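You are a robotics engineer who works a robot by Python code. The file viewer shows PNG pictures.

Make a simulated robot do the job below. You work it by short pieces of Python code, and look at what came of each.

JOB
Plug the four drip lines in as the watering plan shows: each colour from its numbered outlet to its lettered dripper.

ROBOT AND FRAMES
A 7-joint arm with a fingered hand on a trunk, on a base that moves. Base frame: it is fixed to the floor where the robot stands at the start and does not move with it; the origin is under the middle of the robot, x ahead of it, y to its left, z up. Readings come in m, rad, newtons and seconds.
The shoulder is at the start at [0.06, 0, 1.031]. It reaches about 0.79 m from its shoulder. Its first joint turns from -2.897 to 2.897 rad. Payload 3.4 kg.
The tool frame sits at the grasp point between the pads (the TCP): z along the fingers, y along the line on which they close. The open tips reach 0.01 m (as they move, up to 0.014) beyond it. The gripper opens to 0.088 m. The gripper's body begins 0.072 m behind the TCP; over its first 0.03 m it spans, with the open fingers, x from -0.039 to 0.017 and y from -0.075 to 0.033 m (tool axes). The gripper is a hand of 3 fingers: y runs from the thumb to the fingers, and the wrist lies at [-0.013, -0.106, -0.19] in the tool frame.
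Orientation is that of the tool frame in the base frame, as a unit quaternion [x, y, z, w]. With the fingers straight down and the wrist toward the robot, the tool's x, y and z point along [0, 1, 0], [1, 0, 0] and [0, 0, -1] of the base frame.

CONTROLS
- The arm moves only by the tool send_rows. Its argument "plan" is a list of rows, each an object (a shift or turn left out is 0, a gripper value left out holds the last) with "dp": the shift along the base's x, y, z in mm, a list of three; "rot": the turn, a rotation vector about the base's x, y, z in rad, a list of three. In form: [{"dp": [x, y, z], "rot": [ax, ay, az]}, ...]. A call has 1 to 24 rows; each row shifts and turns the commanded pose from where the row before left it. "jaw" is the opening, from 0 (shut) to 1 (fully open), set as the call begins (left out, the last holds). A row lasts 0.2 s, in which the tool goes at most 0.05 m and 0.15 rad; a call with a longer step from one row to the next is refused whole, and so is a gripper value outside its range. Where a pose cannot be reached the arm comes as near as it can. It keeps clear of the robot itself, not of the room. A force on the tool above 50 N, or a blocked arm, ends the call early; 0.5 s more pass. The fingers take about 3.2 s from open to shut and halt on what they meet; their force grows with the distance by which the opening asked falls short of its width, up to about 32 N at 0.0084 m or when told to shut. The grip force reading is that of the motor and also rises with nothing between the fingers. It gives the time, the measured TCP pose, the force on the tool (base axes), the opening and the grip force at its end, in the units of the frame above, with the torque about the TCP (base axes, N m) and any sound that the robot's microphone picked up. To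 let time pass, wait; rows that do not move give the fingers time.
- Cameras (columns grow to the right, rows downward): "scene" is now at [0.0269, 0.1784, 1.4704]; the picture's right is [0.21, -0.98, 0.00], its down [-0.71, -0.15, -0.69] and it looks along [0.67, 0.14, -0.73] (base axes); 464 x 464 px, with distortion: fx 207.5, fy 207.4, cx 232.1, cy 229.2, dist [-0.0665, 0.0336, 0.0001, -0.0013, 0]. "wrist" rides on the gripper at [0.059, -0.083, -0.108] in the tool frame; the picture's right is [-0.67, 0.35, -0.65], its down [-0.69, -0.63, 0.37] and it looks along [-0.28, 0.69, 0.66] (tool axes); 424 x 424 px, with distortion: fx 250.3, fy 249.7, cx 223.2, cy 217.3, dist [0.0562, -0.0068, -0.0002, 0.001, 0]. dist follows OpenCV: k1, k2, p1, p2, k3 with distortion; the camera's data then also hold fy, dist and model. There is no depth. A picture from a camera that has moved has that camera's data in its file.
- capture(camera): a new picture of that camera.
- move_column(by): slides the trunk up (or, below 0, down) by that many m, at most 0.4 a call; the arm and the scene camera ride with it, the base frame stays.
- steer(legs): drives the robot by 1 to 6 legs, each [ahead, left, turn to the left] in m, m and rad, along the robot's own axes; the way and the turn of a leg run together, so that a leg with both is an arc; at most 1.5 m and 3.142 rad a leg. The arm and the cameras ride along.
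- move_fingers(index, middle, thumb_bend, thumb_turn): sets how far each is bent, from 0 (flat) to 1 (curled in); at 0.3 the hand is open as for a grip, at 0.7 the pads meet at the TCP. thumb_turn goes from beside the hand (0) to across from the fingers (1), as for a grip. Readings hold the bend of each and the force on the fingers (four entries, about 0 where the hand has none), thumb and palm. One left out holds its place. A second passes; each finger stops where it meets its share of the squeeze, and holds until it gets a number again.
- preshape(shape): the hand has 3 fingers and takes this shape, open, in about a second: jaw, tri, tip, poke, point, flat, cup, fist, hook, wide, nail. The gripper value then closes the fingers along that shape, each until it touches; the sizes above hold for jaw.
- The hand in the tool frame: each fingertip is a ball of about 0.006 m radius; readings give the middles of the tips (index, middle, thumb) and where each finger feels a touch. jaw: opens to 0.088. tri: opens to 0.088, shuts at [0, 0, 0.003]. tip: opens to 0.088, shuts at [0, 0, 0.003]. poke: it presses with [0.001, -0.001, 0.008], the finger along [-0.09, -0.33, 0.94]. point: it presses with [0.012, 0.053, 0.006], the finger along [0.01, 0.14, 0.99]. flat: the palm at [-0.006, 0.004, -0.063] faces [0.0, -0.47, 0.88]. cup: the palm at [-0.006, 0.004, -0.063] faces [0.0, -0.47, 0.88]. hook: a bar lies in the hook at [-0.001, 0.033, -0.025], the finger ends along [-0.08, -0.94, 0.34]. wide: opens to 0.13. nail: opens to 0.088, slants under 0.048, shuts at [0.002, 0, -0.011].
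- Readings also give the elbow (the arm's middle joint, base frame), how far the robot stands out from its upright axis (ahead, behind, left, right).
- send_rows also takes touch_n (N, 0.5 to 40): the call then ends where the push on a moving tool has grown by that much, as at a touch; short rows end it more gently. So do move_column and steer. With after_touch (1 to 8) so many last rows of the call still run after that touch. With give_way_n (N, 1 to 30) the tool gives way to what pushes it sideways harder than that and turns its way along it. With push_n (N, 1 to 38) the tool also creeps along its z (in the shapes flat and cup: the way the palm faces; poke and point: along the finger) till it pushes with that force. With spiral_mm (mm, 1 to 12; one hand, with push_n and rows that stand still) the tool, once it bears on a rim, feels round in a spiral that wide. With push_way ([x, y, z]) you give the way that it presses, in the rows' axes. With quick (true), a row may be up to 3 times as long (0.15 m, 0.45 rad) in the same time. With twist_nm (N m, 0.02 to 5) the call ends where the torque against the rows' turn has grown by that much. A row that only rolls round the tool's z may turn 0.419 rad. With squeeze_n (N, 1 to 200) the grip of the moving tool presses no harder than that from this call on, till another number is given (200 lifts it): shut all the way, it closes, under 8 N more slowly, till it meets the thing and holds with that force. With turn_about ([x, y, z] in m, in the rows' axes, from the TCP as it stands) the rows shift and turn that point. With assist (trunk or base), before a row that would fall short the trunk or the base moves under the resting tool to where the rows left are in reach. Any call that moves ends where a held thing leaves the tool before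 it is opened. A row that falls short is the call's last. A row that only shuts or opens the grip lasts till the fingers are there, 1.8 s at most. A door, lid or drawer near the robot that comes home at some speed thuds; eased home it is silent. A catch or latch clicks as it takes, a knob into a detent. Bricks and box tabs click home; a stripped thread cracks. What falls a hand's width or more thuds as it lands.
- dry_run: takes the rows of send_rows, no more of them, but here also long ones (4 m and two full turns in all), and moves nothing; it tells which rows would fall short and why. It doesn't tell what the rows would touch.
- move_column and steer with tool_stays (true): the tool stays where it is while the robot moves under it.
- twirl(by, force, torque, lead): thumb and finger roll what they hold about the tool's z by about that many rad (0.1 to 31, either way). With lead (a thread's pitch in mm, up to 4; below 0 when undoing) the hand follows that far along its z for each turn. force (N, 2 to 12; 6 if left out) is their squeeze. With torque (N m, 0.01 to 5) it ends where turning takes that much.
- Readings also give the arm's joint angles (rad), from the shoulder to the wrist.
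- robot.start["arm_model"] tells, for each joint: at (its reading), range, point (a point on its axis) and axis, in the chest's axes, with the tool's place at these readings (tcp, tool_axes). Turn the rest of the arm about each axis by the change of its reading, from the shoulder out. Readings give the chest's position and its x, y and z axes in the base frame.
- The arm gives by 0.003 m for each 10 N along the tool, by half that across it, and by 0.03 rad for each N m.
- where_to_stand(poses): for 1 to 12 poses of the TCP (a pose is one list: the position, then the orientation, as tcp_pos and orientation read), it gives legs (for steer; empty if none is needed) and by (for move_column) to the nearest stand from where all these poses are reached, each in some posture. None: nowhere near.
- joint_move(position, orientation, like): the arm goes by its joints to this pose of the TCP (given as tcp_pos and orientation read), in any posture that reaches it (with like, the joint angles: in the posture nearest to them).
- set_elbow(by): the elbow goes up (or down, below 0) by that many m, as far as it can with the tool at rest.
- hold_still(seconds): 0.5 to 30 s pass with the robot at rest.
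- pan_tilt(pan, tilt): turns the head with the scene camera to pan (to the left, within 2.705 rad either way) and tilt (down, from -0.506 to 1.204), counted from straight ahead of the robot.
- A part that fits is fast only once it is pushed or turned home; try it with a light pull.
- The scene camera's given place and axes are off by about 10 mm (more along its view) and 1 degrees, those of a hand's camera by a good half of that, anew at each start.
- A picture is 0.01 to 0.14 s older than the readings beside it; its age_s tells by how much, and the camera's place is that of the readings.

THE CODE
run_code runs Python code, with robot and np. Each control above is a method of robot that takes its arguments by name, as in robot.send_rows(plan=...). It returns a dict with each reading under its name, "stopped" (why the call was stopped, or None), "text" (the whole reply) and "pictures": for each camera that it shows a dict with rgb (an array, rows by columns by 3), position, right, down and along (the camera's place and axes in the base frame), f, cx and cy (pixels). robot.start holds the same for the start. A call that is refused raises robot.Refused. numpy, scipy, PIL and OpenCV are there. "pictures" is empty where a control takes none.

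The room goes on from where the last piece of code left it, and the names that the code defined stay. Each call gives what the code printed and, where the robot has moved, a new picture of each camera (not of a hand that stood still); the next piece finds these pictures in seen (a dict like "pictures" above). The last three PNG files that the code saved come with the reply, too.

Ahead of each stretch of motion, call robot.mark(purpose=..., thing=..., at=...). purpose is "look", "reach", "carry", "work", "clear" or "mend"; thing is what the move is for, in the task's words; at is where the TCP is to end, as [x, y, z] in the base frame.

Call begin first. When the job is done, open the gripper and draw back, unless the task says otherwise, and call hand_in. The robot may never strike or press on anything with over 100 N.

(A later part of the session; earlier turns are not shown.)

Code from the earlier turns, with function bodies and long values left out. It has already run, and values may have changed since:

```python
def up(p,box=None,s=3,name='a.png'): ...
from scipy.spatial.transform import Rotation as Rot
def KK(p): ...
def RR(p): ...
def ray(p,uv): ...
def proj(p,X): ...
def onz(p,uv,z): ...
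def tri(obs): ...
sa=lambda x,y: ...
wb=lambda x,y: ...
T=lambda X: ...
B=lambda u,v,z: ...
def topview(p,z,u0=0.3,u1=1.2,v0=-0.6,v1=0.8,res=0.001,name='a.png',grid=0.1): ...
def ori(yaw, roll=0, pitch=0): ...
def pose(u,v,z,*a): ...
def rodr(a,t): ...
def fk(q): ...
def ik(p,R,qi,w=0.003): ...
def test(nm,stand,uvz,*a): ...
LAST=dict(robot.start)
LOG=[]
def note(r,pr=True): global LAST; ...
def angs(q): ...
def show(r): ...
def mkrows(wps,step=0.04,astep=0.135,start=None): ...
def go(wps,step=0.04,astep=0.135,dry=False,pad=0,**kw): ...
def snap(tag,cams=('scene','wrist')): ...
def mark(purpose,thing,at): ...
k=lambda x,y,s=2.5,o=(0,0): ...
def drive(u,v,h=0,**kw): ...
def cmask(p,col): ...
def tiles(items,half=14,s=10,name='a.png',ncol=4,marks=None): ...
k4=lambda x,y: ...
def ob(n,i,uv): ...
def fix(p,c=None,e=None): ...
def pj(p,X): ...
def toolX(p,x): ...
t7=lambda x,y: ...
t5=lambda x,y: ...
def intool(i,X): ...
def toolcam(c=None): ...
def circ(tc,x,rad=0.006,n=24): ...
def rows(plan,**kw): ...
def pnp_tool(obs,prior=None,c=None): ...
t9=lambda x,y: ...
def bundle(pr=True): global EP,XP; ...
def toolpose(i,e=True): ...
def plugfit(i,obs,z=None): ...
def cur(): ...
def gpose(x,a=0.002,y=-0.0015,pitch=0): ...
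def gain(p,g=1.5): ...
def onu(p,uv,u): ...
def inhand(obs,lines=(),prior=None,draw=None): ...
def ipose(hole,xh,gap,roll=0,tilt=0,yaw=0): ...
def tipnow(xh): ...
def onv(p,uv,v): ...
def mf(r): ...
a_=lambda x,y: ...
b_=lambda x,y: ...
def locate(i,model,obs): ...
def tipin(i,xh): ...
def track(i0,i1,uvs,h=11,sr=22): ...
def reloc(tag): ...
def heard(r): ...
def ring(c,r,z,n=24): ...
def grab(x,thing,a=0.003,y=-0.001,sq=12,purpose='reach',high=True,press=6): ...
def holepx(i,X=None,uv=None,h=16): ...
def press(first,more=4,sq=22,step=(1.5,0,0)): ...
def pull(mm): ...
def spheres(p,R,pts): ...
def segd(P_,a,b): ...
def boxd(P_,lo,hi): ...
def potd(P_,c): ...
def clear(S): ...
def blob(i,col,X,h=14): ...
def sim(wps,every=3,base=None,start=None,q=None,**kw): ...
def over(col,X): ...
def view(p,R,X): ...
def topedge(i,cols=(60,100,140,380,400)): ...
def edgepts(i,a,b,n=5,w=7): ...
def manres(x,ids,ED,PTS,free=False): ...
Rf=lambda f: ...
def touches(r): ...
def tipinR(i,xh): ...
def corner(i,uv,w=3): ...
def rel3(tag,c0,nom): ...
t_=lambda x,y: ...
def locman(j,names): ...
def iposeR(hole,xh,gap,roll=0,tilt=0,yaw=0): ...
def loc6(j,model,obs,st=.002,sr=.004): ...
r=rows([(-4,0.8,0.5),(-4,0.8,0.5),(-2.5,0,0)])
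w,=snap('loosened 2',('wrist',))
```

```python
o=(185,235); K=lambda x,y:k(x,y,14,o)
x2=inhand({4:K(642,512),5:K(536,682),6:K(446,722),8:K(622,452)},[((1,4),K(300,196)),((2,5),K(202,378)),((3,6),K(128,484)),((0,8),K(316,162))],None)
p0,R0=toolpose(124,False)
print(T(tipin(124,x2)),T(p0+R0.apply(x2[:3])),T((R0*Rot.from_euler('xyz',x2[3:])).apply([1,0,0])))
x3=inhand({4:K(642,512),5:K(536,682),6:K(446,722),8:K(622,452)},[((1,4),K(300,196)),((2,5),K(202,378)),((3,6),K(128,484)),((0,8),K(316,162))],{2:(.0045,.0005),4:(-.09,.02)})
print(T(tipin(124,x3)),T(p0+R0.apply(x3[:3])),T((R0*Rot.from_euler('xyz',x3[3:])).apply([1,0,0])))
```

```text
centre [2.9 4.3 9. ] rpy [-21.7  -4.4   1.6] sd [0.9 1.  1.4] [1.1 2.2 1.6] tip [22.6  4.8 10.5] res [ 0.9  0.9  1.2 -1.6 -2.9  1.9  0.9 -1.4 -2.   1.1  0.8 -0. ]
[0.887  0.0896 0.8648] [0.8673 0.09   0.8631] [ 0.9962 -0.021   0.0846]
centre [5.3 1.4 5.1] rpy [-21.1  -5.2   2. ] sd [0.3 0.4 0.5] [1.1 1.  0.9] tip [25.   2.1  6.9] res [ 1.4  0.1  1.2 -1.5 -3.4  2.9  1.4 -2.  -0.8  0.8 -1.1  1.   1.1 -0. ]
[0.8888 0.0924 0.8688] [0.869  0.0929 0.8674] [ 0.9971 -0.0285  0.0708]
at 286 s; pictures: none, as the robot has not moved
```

```python
r=rows([(0.8,-1.1,-1.1,0,0.015,0),(0.7,-1.0,-1.0,0,0.015,0)]+[(0,0,0)]*4,jaw=0,squeeze_n=29)
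print(mf(r),T(np.array(r['wrist_torque'])),r['fingertips'],T(cur()[0]))
w,=snap('regrip 2',('wrist',)); tiles([(gain(w,2.2),(217,267))],half=45,s=10,ncol=1,marks=[[]])
```

```text
>> mean force: [-0.59, -0.46, 0.26]
  >> touch: [[0.0051, 0.0057, 0.0045], [-0.0076, 0.0063, 0.0021], [0.0003, -0.0071, 0.0035]]
t 287.7 stop None | tcp uvz [0.866  0.0946 0.8719] yaw,roll,pitch [0.4 0.  7.8] F [-0.6  0.5  0. ] w 0.0043 g 29.4 ff [19.4, 9.0, 0.1, 0.1, 28.4, 0.0]
   q [-0.04, 0.843, -0.113, 1.243, -0.668, 1.016, 1.927] elb [0.541 0.223 1.179] base [0.2649 0.2154] 0.0 chest z 1.0304
[-0.7276 -0.1739  0.26  ] [ 0.0008 -0.0223  0.    ] [[0.0043, 0.0084, 0.0036], [-0.0088, 0.0094, 0.0029], [-0.0002, -0.0101, 0.0032]] [0.8655 0.0928 0.8704]
log regrip 2 [125]
at 288 s; pictures: scene, wrist, a.png
```

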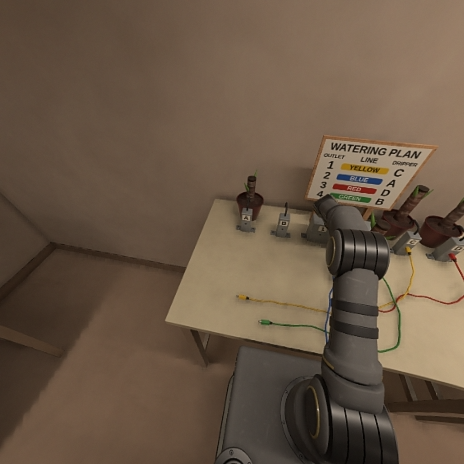

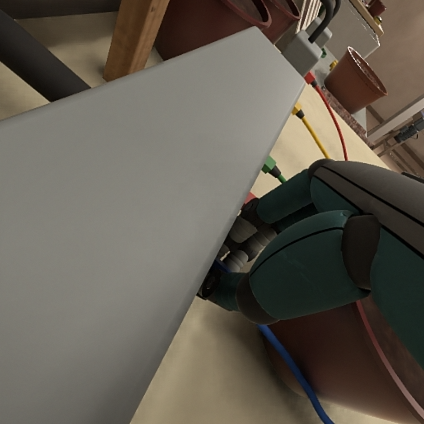

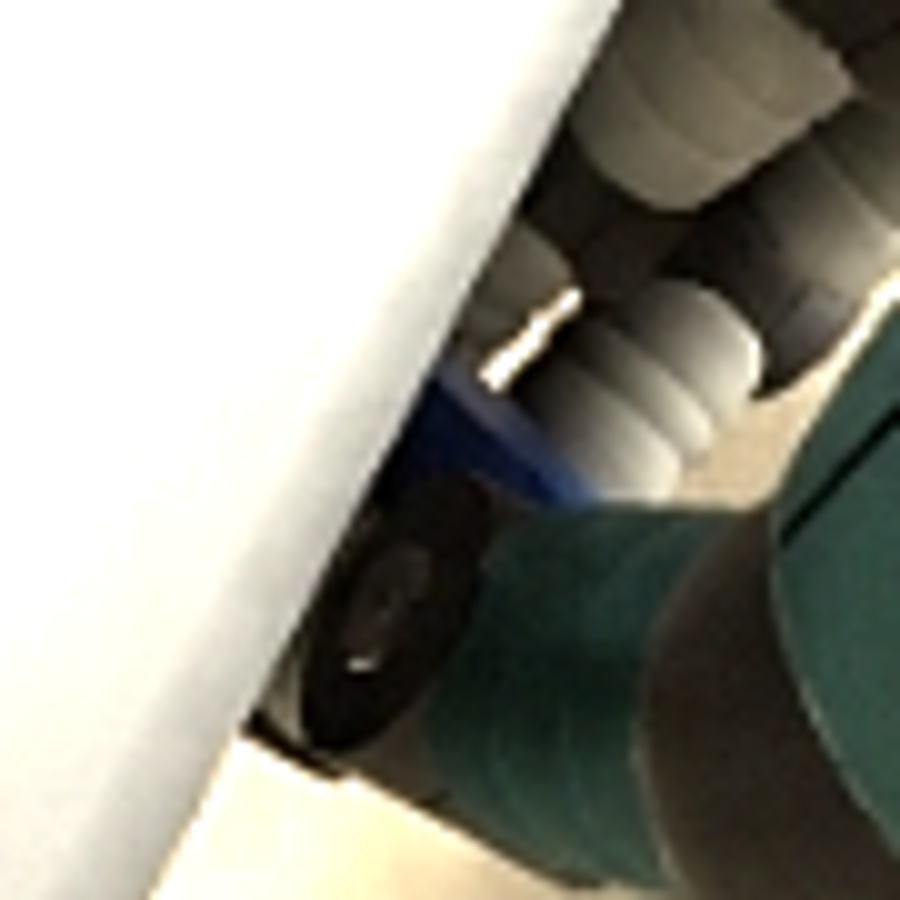

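```python
mark('work','blue line plug into outlet 2',B(.872,.094,.871))
r=press([(2,0,0)]*5+[(1,0,0)],more=1,sq=29)
```

```text
>> touch: [[0.005, 0.0057, 0.0045], [-0.0075, 0.0066, 0.0025], [-0.0028, -0.0071, 0.0028]]
t 289.2 stop None | tcp uvz [0.8701 0.0917 0.871 ] yaw,roll,pitch [-0.1 -0.   7.3] F [-18.   -2.1  -0.3] w 0.0031 g 29.6 ff [18.0, 10.0, 0.0, 0.1, 28.9, 0.0]
   q [-0.031, 0.878, -0.112, 1.183, -0.658, 1.044, 1.906] elb [0.541 0.219 1.171] base [0.2648 0.2155] 0.0 chest z 1.0317
   total 11 M [ 0.    0.05 -0.09] [[0.0043, 0.0084, 0.0036], [-0.0083, 0.0099, 0.0034], [-0.0036, -0.0104, 0.0025]] [0.8697 0.089  0.8723]
  >> touch: [[0.0045, 0.0053, 0.0026], [-0.011, 0.0082, 0.0032], [-0.007, -0.0059, 0.0021]]
t 290.0 stop None | tcp uvz [0.8742 0.0918 0.8706] yaw,roll,pitch [-0.1 -0.1  7.1] F [-19.1  -3.3   0.8] w 0.0031 g 29.0 ff [18.5, 10.5, 0.0, 0.1, 29.1, 0.0]
   q [-0.031, 0.894, -0.11, 1.155, -0.654, 1.056, 1.899] elb [0.546 0.22  1.168] base [0.2649 0.2154] 0.0 chest z 1.0317
   total 14.0 M [-0.01  0.08 -0.14] [[0.0043, 0.0084, 0.0036], [-0.0114, 0.0113, 0.0033], [-0.0067, -0.009, -0.0003]] [0.8708 0.0902 0.8713]
log pressed [126]
at 290 s; pictures: scene, wrist, b.png
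```

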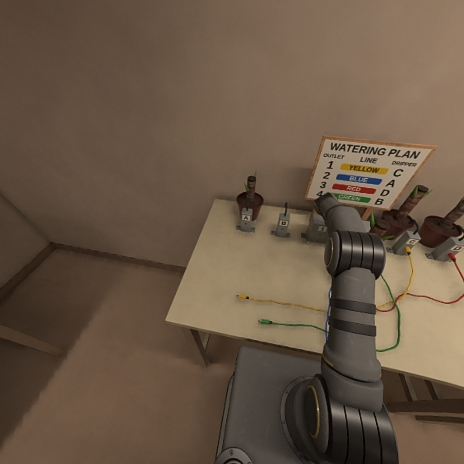

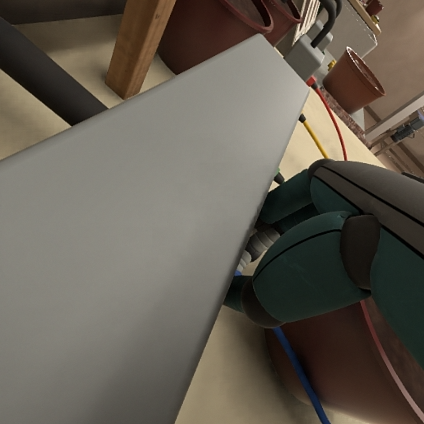

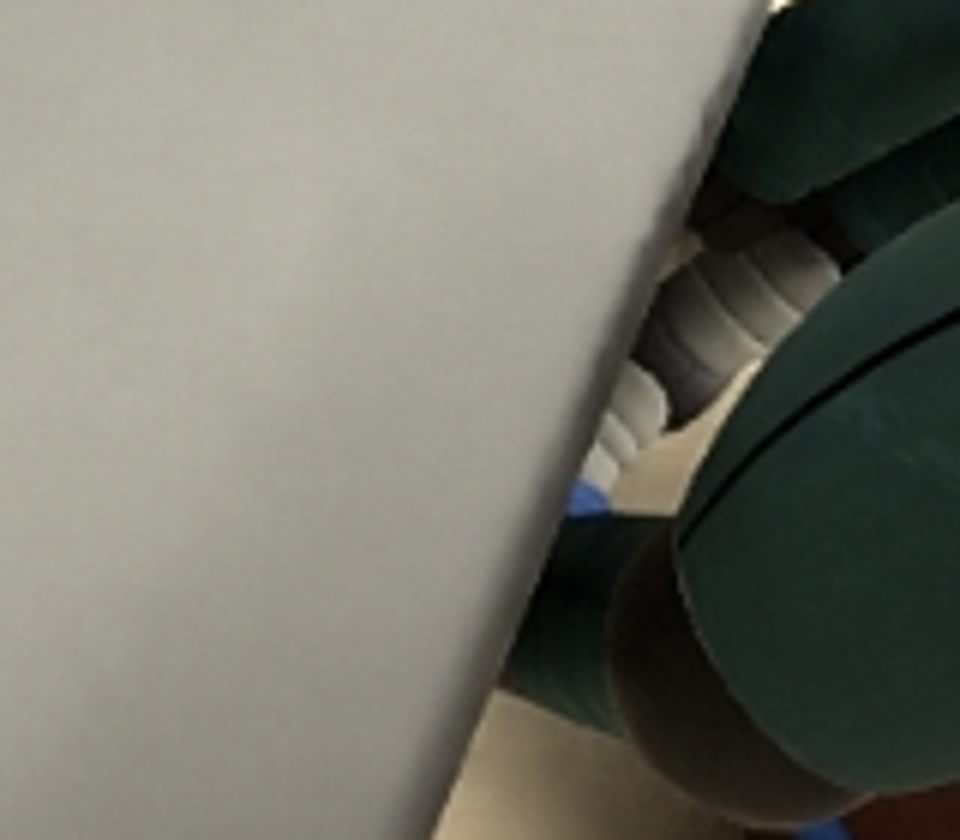

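```python
r=rows([(0.3,1.5,0),(0.3,1.5,0),(0.3,1.2,0),(0,0,0),(0,0,0)])
print(mf(r),T(np.array(r['wrist_torque'])),r['fingertips'],T(cur()[0]),heard(r))
```

```text
>> mean force: [-13.88, -17.01, -0.3]
  >> touch: [[0.0056, 0.0061, 0.0038], [-0.0103, 0.0089, 0.0034], [-0.0065, -0.0046, 0.0017]]
t 291.1 stop None | tcp uvz [0.8739 0.0934 0.8696] yaw,roll,pitch [-0.3 -0.3  7.2] F [-19.4  -9.5   0.3] w 0.0036 g 29.1 ff [21.1, 11.2, 0.1, 0.1, 26.7, 0.0]
   q [-0.037, 0.901, -0.112, 1.145, -0.653, 1.066, 1.902] elb [0.548 0.217 1.165] base [0.2649 0.2154] 0.0 chest z 1.0308
[-19.6842  -9.7225  -0.3   ] [ 0.0067  0.0629 -0.18  ] [[0.0043, 0.0084, 0.0036], [-0.0114, 0.0113, 0.0033], [-0.0078, -0.009, -0.0002]] [0.8733 0.092  0.8711] []
at 291 s; pictures: scene, wrist
```

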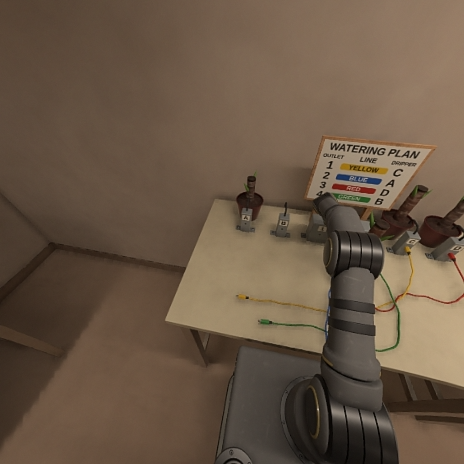

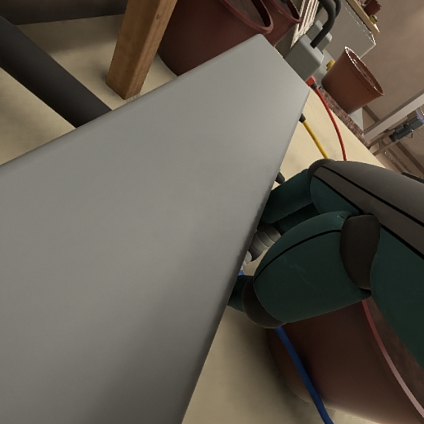

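```python
r=rows([(4,-1,0)])
print(T(np.array(r['contact_force'])),T(np.array(r['wrist_torque'])),r['fingertips'],T(cur()[0]),heard(r))
```

```text
>> touch: [[0.0046, 0.0052, 0.0044], [-0.0113, 0.0092, 0.0027], [-0.0104, -0.0038, 0.0011]]
t 292.2 stop None | tcp uvz [0.8768 0.0934 0.8704] yaw,roll,pitch [-0.5 -0.2  7.1] F [-25.1  -7.3   0.5] w 0.0036 g 29.0 ff [22.1, 11.0, 0.0, 0.0, 28.1, 0.0]
   q [-0.031, 0.922, -0.108, 1.11, -0.648, 1.079, 1.894] elb [0.551 0.22  1.161] base [0.2648 0.2156] 0.0 chest z 1.0315
[-25.1085  -7.3494   0.5   ] [-0.0141  0.0174 -0.27  ] [[0.0043, 0.0084, 0.0036], [-0.0112, 0.013, 0.0044], [-0.0106, -0.0064, -0.0002]] [0.8758 0.0901 0.8717] []
at 292 s; pictures: scene, wrist
```

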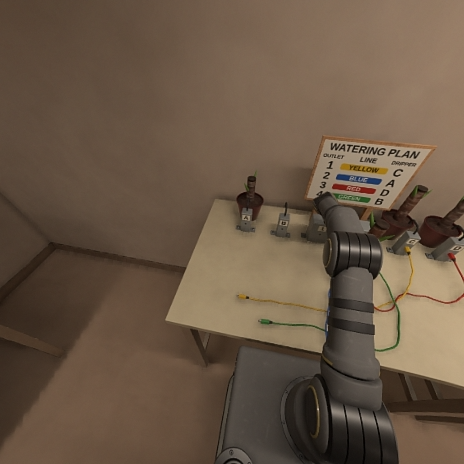

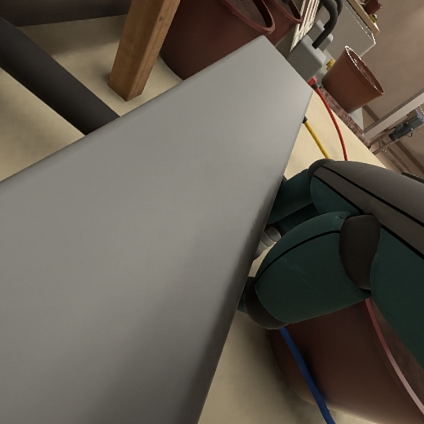

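```python
mark('mend','blue line plug into outlet 2 (slid in the fingers)',B(0.862,0.094,0.872))
r=rows([(-3.5,-1,0),(-3.5,-1,0),(-3,-1,0)])
r=rows([(-1.5,0,0)]+[(0,0,0)]*2,jaw=0.25)
print(mf(r),r['fingertips'],T(cur()[0]))
r=rows([(-4,0,0),(-4,0,0),(-3,0,0)])
w,=snap('loosened 2b',('wrist',)); tiles([(gain(w,2.4),(212,262))],half=32,s=14,ncol=1,marks=[[]]); print(T(cur()[0]))
for j,l in enumerate(LOG):
    rd=l['read']
    if l['cam']=='wrist' and np.linalg.norm(rd['contact_force'][:2])>3.5: print(j,l['tag'],T(np.array(rd['tcp_pos'])),angs(rd['orientation']),T(np.array(rd['contact_force'])).round(1),T(np.array(rd['wrist_torque'])).round(2),rd['grasp_force'],[t[0] for t in rd['fingertips']])
```

```text
>> touch: [[0.0051, 0.0053, 0.0041], [-0.0103, 0.0089, 0.0026], [-0.0076, -0.0041, 0.001]]
t 293.3 stop None | tcp uvz [0.8731 0.091  0.8703] yaw,roll,pitch [0.1 0.1 7.6] F [-4.1 -2.7  0.5] w 0.0037 g 28.5 ff [19.7, 11.2, 0.0, 0.0, 29.2, 0.0]
   q [-0.035, 0.883, -0.115, 1.173, -0.654, 1.04, 1.906] elb [0.547 0.219 1.173] base [0.2652 0.2155] 0.0 chest z 1.0313
  >> mean force: [-0.79, -0.33, 0.07]
t 294.5 stop None | tcp uvz [0.8734 0.094  0.8707] yaw,roll,pitch [ 0.5 -0.1  7.7] F [ 0.5 -0.3 -0.3] w 0.0257 g 0.2 ff [0.0, 0.1, 0.1, 0.1, 0.0, 0.0]
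   q [-0.037, 0.876, -0.115, 1.185, -0.656, 1.031, 1.908] elb [0.545 0.219 1.174] base [0.2649 0.2155] 0.0 chest z 1.0313
[-0.8557  0.0273  0.07  ] [[0.0045, 0.0179, 0.0031], [-0.0089, 0.0177, 0.0037], [-0.001, -0.0186, 0.0019]] [0.8727 0.0915 0.8696]
t 295.7 stop None | tcp uvz [0.8632 0.0937 0.8709] yaw,roll,pitch [ 0.5 -0.1  7.8] F [-0.1 -0.  -0.3] w 0.0221 g 0.1 ff [0.0, 0.1, 0.0, 0.1, 0.1, 0.1]
   q [-0.047, 0.829, -0.124, 1.269, -0.667, 1.0, 1.93] elb [0.54  0.221 1.181] base [0.2649 0.2154] 0.0 chest z 1.0313
log loosened 2b [127]
[0.8623 0.0927 0.8702]
29 D push [ 0.8651 -0.3278  0.8708] [ 4.7 -0.3  1.3] [-4.  -0.1 -0.4] [ 0.01  0.03 -0.02] 11.7 [0.0034, -0.0094, -0.001]
31 D push [ 0.8668 -0.3291  0.8705] [ 4.7 -0.3  1.2] [-9.4  0.1 -0.8] [-0.01  0.03  0.02] 17.0 [0.0042, -0.0087, -0.001]
33 D push [ 0.8675 -0.3286  0.8715] [ 4.6 -0.3  1.1] [-16.6   0.5  -0.7] [ 0.05  0.06 -0.01] 21.4 [0.0054, -0.0099, -0.0022]
35 D spiral [ 0.8684 -0.3266  0.8704] [3.  0.2 2.1] [-10.8  -0.8   1. ] [-0.05  0.02  0.01] 21.3 [0.0053, -0.0089, -0.0006]
37 D pull [ 0.8673 -0.3245  0.8694] [ 3.4 -0.1  2.1] [5.2 1.6 0.6] [-0.02 -0.05  0.08] 22.2 [0.0007, -0.0093, 0.0019]
39 D home [ 0.8717 -0.3277  0.8695] [2.5 0.2 1.5] [-17.1   0.6  -0.2] [ 0.01  0.04 -0.1 ] 26.1 [0.005, -0.0097, -0.0049]
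46 D press [ 0.8646 -0.3272  0.8712] [-0.3 -0.1 54.9] [-5.3 -1.2  2.8] [ 0.01 -0.04 -0.03] 23.9 [0.0044, -0.0055, 0.0007]
47 D press [ 0.8666 -0.3285  0.8739] [-0.1 -0.2 54.9] [-11.3   0.8   5.9] [ 0.02 -0.07  0.04] 23.9 [0.0044, -0.0107, -0.001]
48 D press [ 0.8669 -0.3261  0.8742] [-0.2 -0.2 54.8] [-16.1   1.5   6.2] [ 0.04 -0.04  0.05] 24.5 [0.0044, -0.0098, -0.001]
49 D press [ 0.8701 -0.3272  0.8732] [-0.  -0.2 54.9] [-15.3   2.3   7.6] [ 0.06 -0.01  0.  ] 24.4 [0.0044, -0.0098, -0.001]
50 D pull [ 0.8697 -0.3266  0.8731] [ 0.4 -0.4 55.3] [ 4.7 -2.2  7.2] [-0.01 -0.08 -0.02] 24.2 [0.0053, -0.01, 0.0005]
58 C push [ 0.8707 -0.1785  0.8722] [-0.  -0.3 -1.8] [-22.   -1.3   0.8] [-0.15 -0.52  0.2 ] 28.1 [0.0055, -0.0062, -0.005]
59 C push [ 0.8727 -0.1803  0.8703] [ 0.1 -0.1 -1.6] [-31.3   0.5   1.4] [-0.08 -0.96  0.33] 28.2 [0.0055, -0.0061, -0.0053]
70 pressed [ 0.8711 -0.1768  0.8723] [ 4.  -9.1 -0.4] [-18.5   1.6  -0.6] [-0.01 -0.4  -0.07] 21.6 [0.0023, -0.0088, -0.0016]
81 3 spiral [0.8643 0.0325 0.8676] [ 1.  50.   3.5] [-4.3 -1.5 -0.6] [0.   0.   0.05] 12.4 [0.0053, -0.0093, 0.0003]
89 3 push [0.8663 0.0365 0.8717] [-170.2    2.4  -14.8] [-9.4 -1.3 -1.2] [0.01 0.05 0.02] 18.2 [0.0043, -0.0097, 0.0017]
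90 pressed [0.87   0.0368 0.8719] [-170.2    2.3  -14.8] [-13.7   0.2  -0.4] [-0.01  0.04  0.05] 21.8 [0.0021, -0.0082, 0.0027]
101 push 4 [ 0.8652 -0.0247  0.8712] [-177.7    0.8   -4.7] [-7.5 -1.7 -0.4] [ 0.02  0.04 -0.03] 20.3 [0.0093, -0.0101, 0.0027]
102 pressed [ 0.8739 -0.0217  0.8711] [-176.8    0.5   -6.3] [-31.4  -0.3   2.5] [0.01 0.11 0.18] 19.9 [0.0048, -0.0078, 0.0067]
105 pressed [ 0.8702 -0.0258  0.871 ] [-177.3    0.7   -6.7] [-11.2  -1.2   0.6] [-0.03 -0.02  0.06] 26.9 [0.0054, -0.0075, 0.0023]
122 pressed [0.8764 0.0923 0.8696] [-0.1 -0.   8.7] [-21.7  -1.6   0.4] [ 0.04  0.06 -0.15] 24.6 [0.0038, -0.0094, -0.0084]
123 unloaded 2 [0.8754 0.0918 0.8681] [ 0.2 -0.1  9. ] [-5.  -2.6 -0.1] [ 0.03  0.03 -0.11] 24.6 [0.0045, -0.0094, -0.0074]
126 pressed [0.8742 0.0918 0.8706] [-0.1 -0.1  7.1] [-19.1  -3.3   0.8] [-0.01  0.08 -0.14] 29.0 [0.0043, -0.0114, -0.0067]
at 296 s; pictures: scene, wrist, a.png
```

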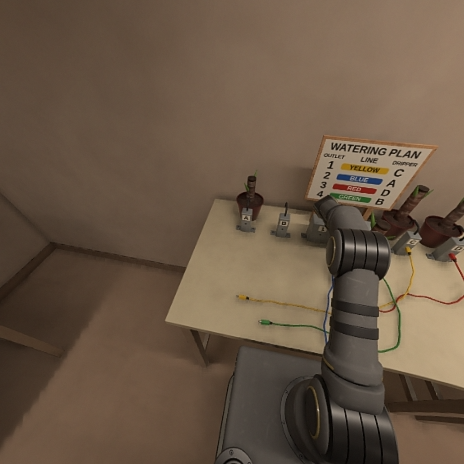

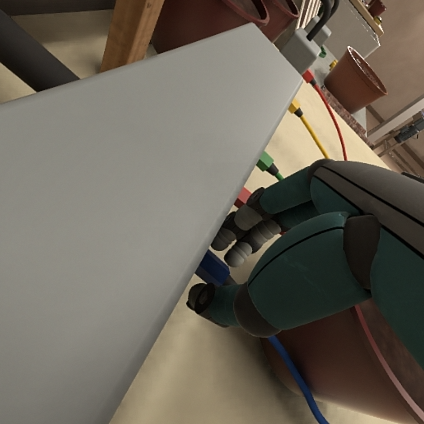

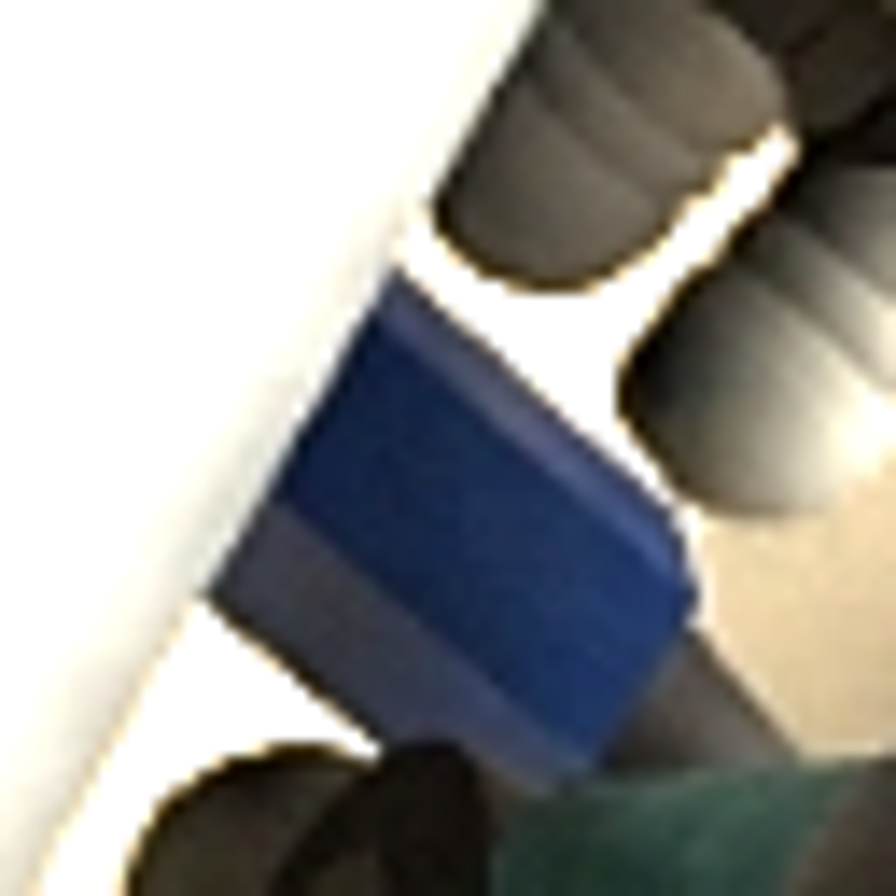

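```python
o=(180,230); K=lambda x,y:k(x,y,14,o)
x3=inhand({4:K(700,592),5:K(580,770),8:K(680,528)},[((1,4),K(378,312)),((2,5),K(272,497)),((3,6),K(204,598)),((0,8),K(398,268))],{2:(.0035,.0005),4:(-.07,.02)})
p0,R0=toolpose(127,False); print(T(tipin(127,x3)),T(p0+R0.apply(x3[:3])),T((R0*Rot.from_euler('xyz',x3[3:])).apply([1,0,0])))
C=np.array(LAST['chest axes']).T; c=np.array(LAST['chest position'])
def clear2(S):
    d=clear(S); P_=S[:,:3]
    d['table']=(P_[:,2]-.82-S[:,3]).min()
    for n,v in (('B',.304),('A',.453)): d[n]=(np.minimum(boxd(P_,(.887,v-.019,.8),(.925,v+.019,.923)),segd(P_,(.905,v,.92),(.905,v,.965))-.005)-S[:,3]).min()
    return d
for pit in (25,35,45,55):
  for rol in (15,0,-20,-40,-55):
    for yw in (0,-10):
        R=ori(yw,rol,pit); p=B(.868,.094,.871); q=np.array(LAST['joint angles'])
        for f in np.linspace(0.2,1,5): q,e=ik(C.T@(p-c),C.T@ori(yw*f,rol*f,8+(pit-8)*f).as_matrix(),q,w=0)
        pts=fk(q)[2]@C.T+c; cl=clear2(spheres(p,R,pts))
        print(pit,rol,yw,'e%.3f'%e,q[4:].round(2),{n:round(v*1000) for n,v in cl.items() if v<.03})
```

```text
centre [ 6.8 -0.9  3.7] rpy [-23.1  -4.4   2.2] sd [0.3 0.4 0.5] [1.1 1.  1. ] tip [26.6 -0.1  5.2] res [-0.4  1.7  0.4 -0.7  0.2 -1.1 -0.5  1.2 -1.7  0.9  0.4 -0.4]
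[0.8893 0.0931 0.8686] [0.8695 0.0937 0.8674] [ 0.9978 -0.0303  0.0583]
25 15 0 e0.000 [-0.57  0.59  2.07] {'stem': 17, 'leaf': 20, 'pot': 2, 'man': 6}
25 15 -10 e0.000 [-0.55  0.7   2.23] {'stem': 18, 'pot': 1, 'man': 7}
25 0 0 e0.000 [-0.85  0.64  2.36] {'stem': 25, 'pot': 8, 'man': 6}
25 0 -10 e0.000 [-0.77  0.82  2.42] {'stem': 27, 'pot': 8, 'man': 7}
25 -20 0 e0.000 [-1.12  0.82  2.62] {'pot': 13, 'man': 6}
25 -20 -10 e0.000 [-0.96  1.02  2.56] {'pot': 16, 'man': 7}
25 -40 0 e0.000 [-1.25  1.04  2.74] {'pot': 19, 'man': 6, 'B': 19}
25 -40 -10 e0.000 [-1.08  1.23  2.6 ] {'pot': 23, 'man': 7, 'B': 21}
25 -55 0 e0.000 [-1.31  1.21  2.77] {'pot': 25, 'man': 6, 'table': 10, 'B': 14}
25 -55 -10 e0.000 [-1.16  1.38  2.58] {'pot': 28, 'man': 6, 'table': 10, 'B': 16}
35 15 0 e0.000 [-0.7   0.36  2.36] {'stem': 10, 'pot': -8, 'man': 6}
35 15 -10 e0.000 [-0.69  0.5   2.53] {'stem': 10, 'pot': -8, 'man': 7}
35 0 0 e0.000 [-1.05  0.44  2.73] {'stem': 15, 'pot': -3, 'man': 6}
35 0 -10 e0.000 [-0.92  0.64  2.74] {'stem': 19, 'pot': -2, 'man': 7}
35 -20 0 e0.000 [-1.33  0.69  2.99] {'stem': 26, 'pot': 0, 'man': 6}
35 -20 -10 e0.000 [-1.11  0.87  2.86] {'pot': 6, 'man': 7}
35 -40 0 e0.000 [-1.21  0.79  3.  ] {'pot': 6, 'man': 6}
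35 -40 -10 e0.000 [-1.21  1.1   2.87] {'pot': 16, 'man': 7, 'B': 18}
35 -55 0 e0.000 [-1.24  0.97  3.  ] {'pot': 12, 'man': 6, 'table': -1, 'B': 26}
35 -55 -10 e0.000 [-1.26  1.26  2.83] {'pot': 23, 'man': 7, 'table': -1, 'B': 13}
45 15 0 e0.000 [-0.76  0.09  2.71] {'stem': 1, 'pot': -18, 'man': 7}
45 15 -10 e0.000 [-0.84  0.29  2.92] {'stem': 4, 'pot': -18, 'man': 7}
45 0 0 e0.000 [-0.91  0.1   3.  ] {'stem': 6, 'pot': -14, 'man': 7}
45 0 -10 e0.000 [-0.88  0.4   3.  ] {'stem': 12, 'pot': -14, 'man': 7}
45 -20 0 e0.000 [-0.75  0.19  3.  ] {'stem': 17, 'pot': -13, 'man': 7}
45 -20 -10 e0.000 [-0.85  0.55  3.  ] {'stem': 26, 'pot': -7, 'man': 7}
45 -40 0 e0.000 [-0.68  0.37  3.  ] {'stem': 29, 'pot': -8, 'man': 7, 'table': 29}
45 -40 -10 e0.000 [-0.92  0.76  3.  ] {'pot': 3, 'man': 7, 'table': 29, 'B': 27}
45 -55 0 e0.000 [-0.69  0.53  3.  ] {'pot': -1, 'man': 7, 'table': -14}
45 -55 -10 e0.000 [-1.04  0.96  3.  ] {'pot': 12, 'man': 7, 'table': -14, 'B': 22}
55 15 0 e0.000 [-0.51 -0.17  2.84] {'stem': -5, 'pot': -27, 'man': 7}
55 15 -10 e0.000 [-0.53  0.05  3.  ] {'stem': 1, 'pot': -27, 'man': 7}
55 0 0 e0.000 [-0.5  -0.14  3.  ] {'stem': 0, 'pot': -26, 'man': 7}
55 0 -10 e0.000 [-0.47  0.15  3.  ] {'stem': 8, 'pot': -26, 'man': 7}
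55 -20 0 e0.000 [-0.36  0.    3.  ] {'stem': 8, 'pot': -26, 'man': 7}
55 -20 -10 e0.000 [-0.45  0.31  3.  ] {'stem': 19, 'pot': -19, 'man': 7}
55 -40 0 e0.000 [-0.31  0.19  3.  ] {'stem': 18, 'pot': -20, 'man': 7, 'table': 8}
55 -40 -10 e0.000 [-0.49  0.49  3.  ] {'pot': -8, 'man': 7, 'table': 8}
55 -55 0 e0.012 [-0.43  0.39  3.  ] {'stem': 25, 'pot': -12, 'man': 7, 'table': -20}
55 -55 -10 e0.000 [-0.57  0.63  3.  ] {'pot': 1, 'man': 7, 'table': -29}
at 296 s; pictures: none, as the robot has not moved
```

```python
r=rows([(1.3,0.3,0,0,0.015,0),(1.2,0.3,0,0,0.015,0)]+[(0,0,0)]*4,jaw=0,squeeze_n=31)
print(mf(r),T(np.array(r['wrist_torque'])),r['fingertips'],r['bend'],T(cur()[0]))
r=note(robot.move_fingers(thumb_turn=0.85))
print(T(np.array(r['contact_force'])),T(np.array(r['wrist_torque'])),r['fingertips'],r['bend'],T(cur()[0]))
print(r['text'][-400:])
w,=snap('regrip 2b',('wrist',)); tiles([(gain(w,2.2),(217,267))],half=45,s=10,ncol=1,marks=[[]])
```

```text
>> mean force: [-0.7, -0.96, -0.07]
  >> touch: [[0.0053, 0.0056, 0.0032], [-0.0112, 0.0045, 0.0027], [0.0006, -0.0065, 0.0036]]
t 297.6 stop None | tcp uvz [0.8653 0.0937 0.8716] yaw,roll,pitch [0.4 0.2 6. ] F [-1.4 -0.8  0. ] w 0.0029 g 31.0 ff [20.8, 9.6, 0.0, 0.0, 29.9, 0.0]
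   q [-0.038, 0.86, -0.113, 1.208, -0.649, 1.051, 1.89] elb [0.541 0.22  1.176] base [0.2649 0.2154] 0.0 chest z 1.0313
[-1.0351 -0.5833 -0.07  ] [ 0.0008 -0.0223 -0.01  ] [[0.0049, 0.0088, 0.0039], [-0.0118, 0.0073, 0.0025], [-0.0007, -0.0103, 0.0017]] [0.67, 0.69, 0.67, 1.0] [0.8641 0.0926 0.8705]
t 298.7 stop None | tcp uvz [0.8618 0.0966 0.8713] yaw,roll,pitch [0.7 0.2 5.4] F [-12.4   5.   -0.2] w 0.0044 g 27.8 ff [13.6, 14.7, 0.0, 0.0, 27.8, 0.1]
   q [-0.04, 0.855, -0.112, 1.218, -0.649, 1.051, 1.883] elb [0.542 0.222 1.181] base [0.2648 0.2156] 0.0 chest z 1.0308
[-12.3513   4.9694  -0.2   ] [0.0124 0.0273 0.14  ] [[0.0061, 0.008, 0.0029], [-0.0069, 0.0059, 0.0033], [0.0069, -0.0112, 0.0029]] [0.67, 0.7, 0.66, 0.98] [0.8626 0.0956 0.8703]
0.0031]]
joint angles: [-0.04, 0.855, -0.112, 1.218, -0.649, 1.051, 1.883]
elbow: [0.4012, 0.4273, 1.1808]
trunk travel left (down, up): [-0.504, 0.086]
robot x, y, heading: [0.1516, 0.306, 0.428]
stands out: [0.662, 0.276, 0.266, 0.266]
chest position: [0.1477, 0.3068, 1.0308]
chest axes: [[0.9106, 0.4134, 0.0013], [-0.4134, 0.9106, -0.0011], [-0.0017, 0.0005, 1.0]]
head pan, tilt: [0.209, 0.815]
log regrip 2b [128]
at 299 s; pictures: scene, wrist, a.png
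```

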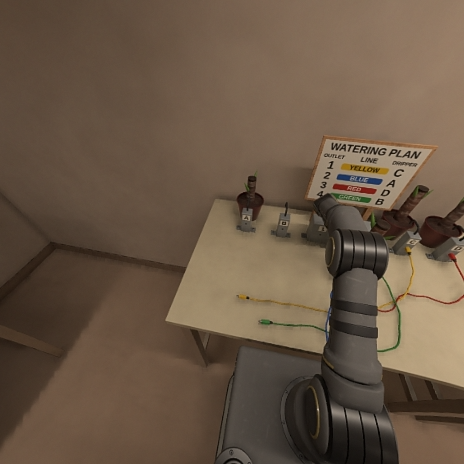

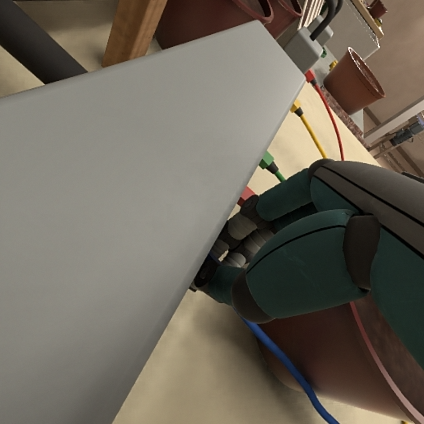

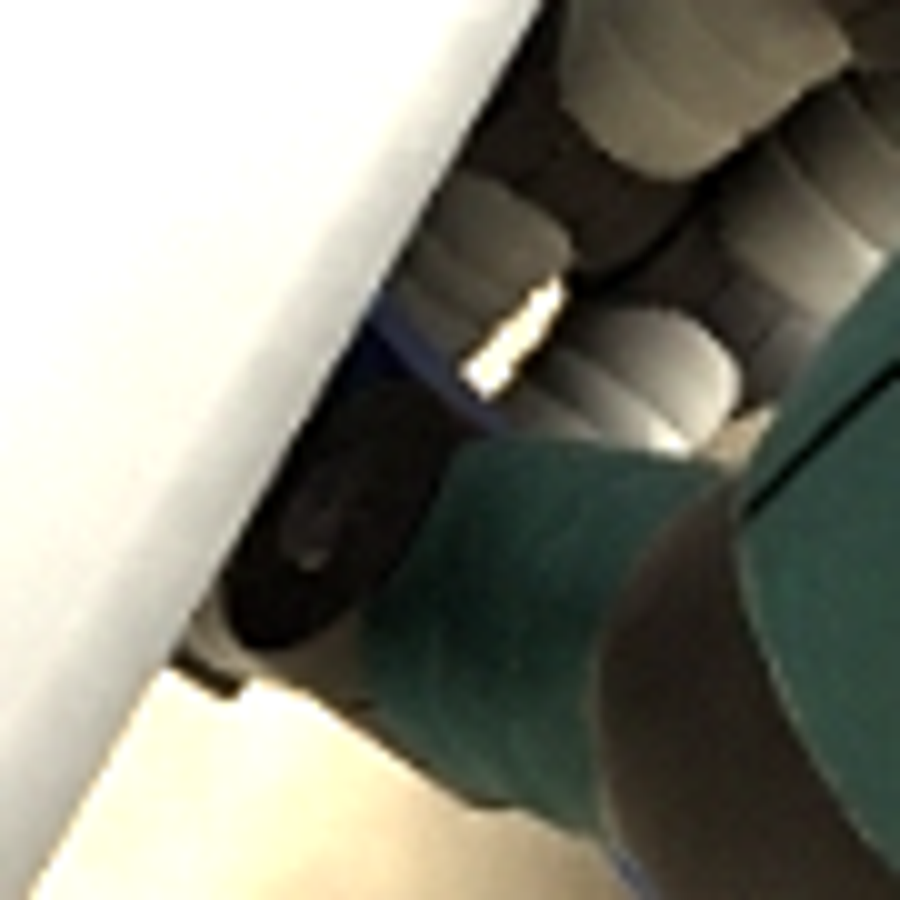

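```python
mark('work','blue line plug into outlet 2',B(.870,.094,.871))
def press2(first,more=2,step=(1.5,0,0),fmax=31):
    r=rows(first); tot=sum(d[0] for d in first)
    for i in range(more+1):
        F=T(np.array(r['contact_force'])); M=T(np.array(r['wrist_torque'])); print('   total',tot,'M',M.round(2),r['fingertips'],T(cur()[0]))
        if i==more or heard(r) or r['stopped'] or F[0]<-fmax or F[0]>-5 or np.abs(M).max()>0.3: break
        r=rows([step,step]); tot+=2*step[0]
    w,=snap('pressed',('wrist',)); up(gain(w,1.6),(140,150,320,350),4,'b.png'); return r
r=press2([(2,0,0)]*3,more=2,fmax=28)
```

```text
>> touch: [[0.0063, 0.0054, 0.0022], [-0.0067, 0.0033, 0.0017], [0.0052, -0.0075, 0.0031]]
t 299.6 stop None | tcp uvz [0.8628 0.0964 0.871 ] yaw,roll,pitch [0.8 0.2 5.2] F [-20.4   5.9   0.8] w 0.0043 g 28.6 ff [15.1, 12.1, 0.0, 0.0, 29.2, 0.1]
   q [-0.037, 0.874, -0.108, 1.185, -0.644, 1.066, 1.873] elb [0.542 0.219 1.174] base [0.2648 0.2155] 0.0 chest z 1.0316
   total 6 M [0.02 0.05 0.13] [[0.0061, 0.008, 0.0029], [-0.0069, 0.0059, 0.0033], [0.0069, -0.0112, 0.0029]] [0.863  0.0955 0.8713]
  >> touch: [[0.0056, 0.0048, 0.0034], [-0.0074, 0.0031, 0.0015], [0.006, -0.0073, 0.0033]]
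t 300.5 stop None | tcp uvz [0.8653 0.0968 0.8709] yaw,roll,pitch [0.7 0.2 5.2] F [-24.    8.1   0.8] w 0.0039 g 28.2 ff [15.4, 11.8, 0.0, 0.0, 30.0, 0.0]
   q [-0.035, 0.883, -0.108, 1.169, -0.641, 1.072, 1.866] elb [0.548 0.218 1.168] base [0.2649 0.2154] 0.0 chest z 1.0316
   total 9.0 M [0.05 0.06 0.15] [[0.0061, 0.008, 0.0029], [-0.0069, 0.0059, 0.0033], [0.0069, -0.0112, 0.0029]] [0.8645 0.0952 0.8712]
  >> touch: [[0.0064, 0.0052, 0.0027], [-0.0076, 0.003, 0.0019], [0.0054, -0.0076, 0.0031]]
t 301.2 stop None | tcp uvz [0.8666 0.0964 0.8712] yaw,roll,pitch [0.7 0.2 5.1] F [-27.6   6.1   1.8] w 0.0039 g 30.0 ff [16.2, 12.6, 0.0, 0.1, 30.1, 0.0]
   q [-0.033, 0.897, -0.106, 1.145, -0.637, 1.084, 1.859] elb [0.551 0.22  1.166] base [0.2648 0.2155] 0.0 chest z 1.0302
   total 12.0 M [0.02 0.05 0.16] [[0.0048, 0.0076, 0.0027], [-0.0069, 0.0059, 0.0033], [0.0063, -0.0108, 0.0026]] [0.8671 0.0947 0.8704]
log pressed [129]
at 301 s; pictures: scene, wrist, b.png
```

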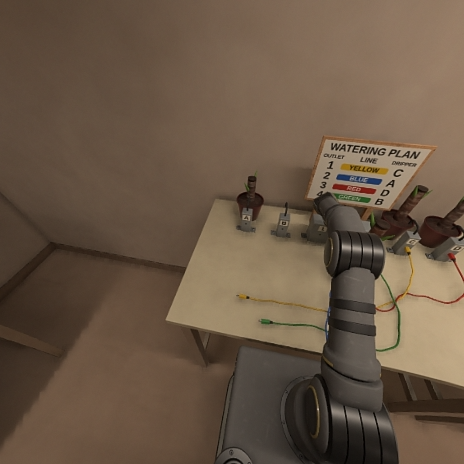

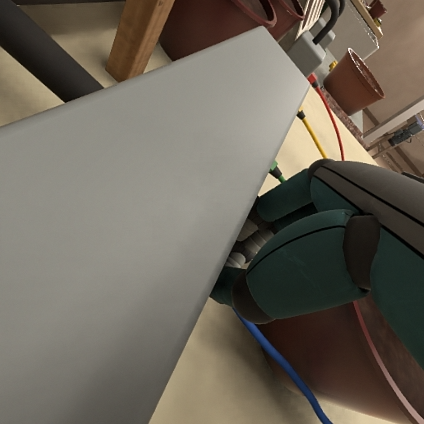

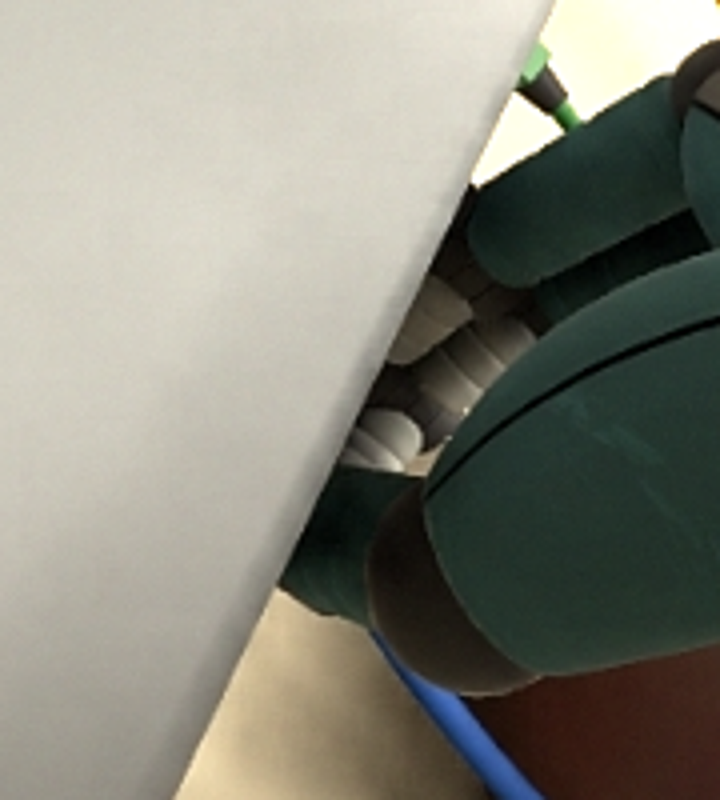

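```python
r=press2([(1.2,1.2,0),(1.2,1.2,0)],more=1,fmax=32)
```

```text
>> touch: [[0.0056, 0.005, 0.0026], [-0.0073, 0.0029, 0.0019], [0.0064, -0.0074, 0.0034]]
t 302.0 stop None | tcp uvz [0.8699 0.0954 0.8721] yaw,roll,pitch [0.3 0.1 5.1] F [-31.4   2.8   1.7] w 0.0038 g 29.9 ff [18.2, 13.0, 0.0, 0.0, 28.3, 0.0]
   q [-0.033, 0.909, -0.106, 1.127, -0.635, 1.094, 1.857] elb [0.551 0.219 1.165] base [0.2648 0.2155] 0.0 chest z 1.0302
   total 2.4 M [0.01 0.09 0.12] [[0.0048, 0.0076, 0.0027], [-0.0069, 0.0059, 0.0033], [0.0063, -0.0108, 0.0026]] [0.867  0.0952 0.8703]
  >> touch: [[0.0062, 0.0051, 0.0033], [-0.0068, 0.0035, 0.0014], [0.0054, -0.0078, 0.0036]]
t 302.8 stop None | tcp uvz [0.8692 0.0965 0.8723] yaw,roll,pitch [0.2 0.1 4.9] F [-33.3   1.5   1.1] w 0.0038 g 29.7 ff [19.1, 13.4, 0.0, 0.1, 27.2, 0.1]
   q [-0.033, 0.922, -0.105, 1.103, -0.634, 1.107, 1.852] elb [0.553 0.219 1.162] base [0.2649 0.2154] 0.0 chest z 1.0323
   total 5.4 M [0.02 0.07 0.1 ] [[0.0048, 0.0076, 0.0027], [-0.0069, 0.0059, 0.0033], [0.0063, -0.0108, 0.0026]] [0.8706 0.0959 0.87  ]
log pressed [130]
at 303 s; pictures: scene, wrist, b.png
```

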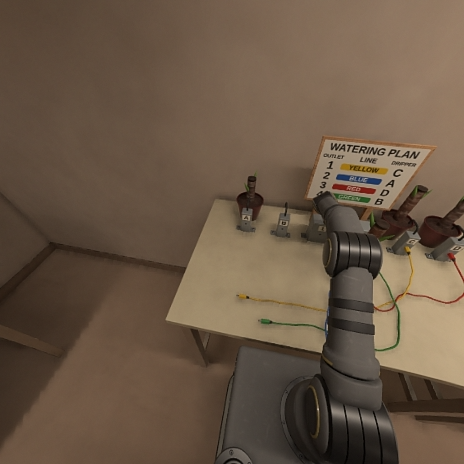

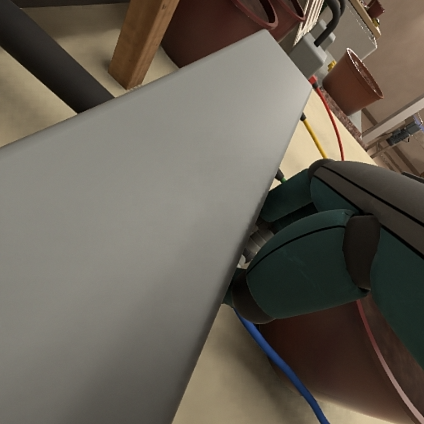

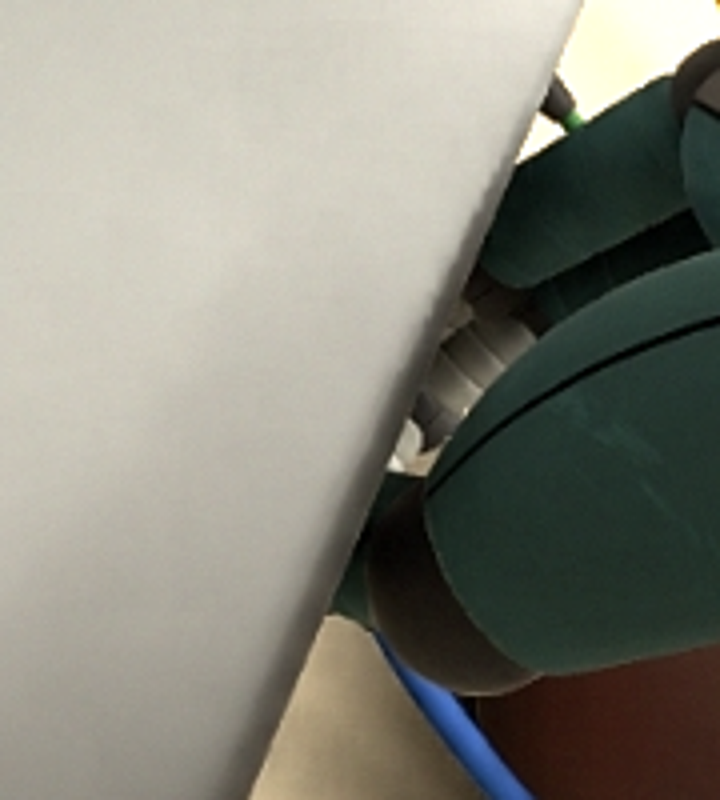

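```python
r=rows([(-3,0,0),(-3.5,-.5,0),(-3.5,-.5,0)])
print(T(np.array(r['contact_force'])),r['fingertips'])
r=rows([(-3,-.5,0),(-3,-.5,0),(-1.5,0,0)]+[(0,0,0)]*2,jaw=0.25)
print(mf(r),r['fingertips'],T(cur()[0]))
w,=snap('loosened 2c',('wrist',)); tiles([(gain(w,2.4),(212,262))],half=32,s=14,ncol=1,marks=[[]]); print(T(cur()[0]))
```

```text
>> touch: [[0.0058, 0.0047, 0.0029], [-0.0064, 0.0031, 0.0017], [0.008, -0.0077, 0.0033]]
t 303.7 stop None | tcp uvz [0.868  0.0959 0.8709] yaw,roll,pitch [0.7 0.2 5.6] F [-11.3  -0.5   2.7] w 0.0038 g 26.8 ff [17.2, 10.7, 0.0, 0.0, 25.4, 0.0]
   q [-0.04, 0.887, -0.113, 1.164, -0.641, 1.07, 1.871] elb [0.546 0.221 1.17 ] base [0.2652 0.2154] 0.0 chest z 1.0305
[-11.3055  -0.4524   2.7   ] [[0.0048, 0.0076, 0.0027], [-0.007, 0.0055, 0.0017], [0.0095, -0.0106, 0.0021]]
  >> mean force: [-0.01, -0.12, -0.1]
t 305.1 stop None | tcp uvz [0.8655 0.0966 0.8696] yaw,roll,pitch [0.5 0.1 5.8] F [-0.4 -0.2  0.4] w 0.0217 g 0.0 ff [0.0, 0.0, 0.0, 0.0, 0.1, 0.0]
   q [-0.042, 0.864, -0.119, 1.203, -0.644, 1.052, 1.885] elb [0.544 0.219 1.175] base [0.2649 0.2155] 0.0 chest z 1.0294
[-0.0589 -0.105  -0.1   ] [[0.0047, 0.017, 0.0033], [-0.0092, 0.0173, 0.0029], [0.0012, -0.0179, 0.0031]] [0.8642 0.0943 0.8702]
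log loosened 2c [131]
[0.8642 0.0943 0.8702]
at 305 s; pictures: scene, wrist, a.png
```

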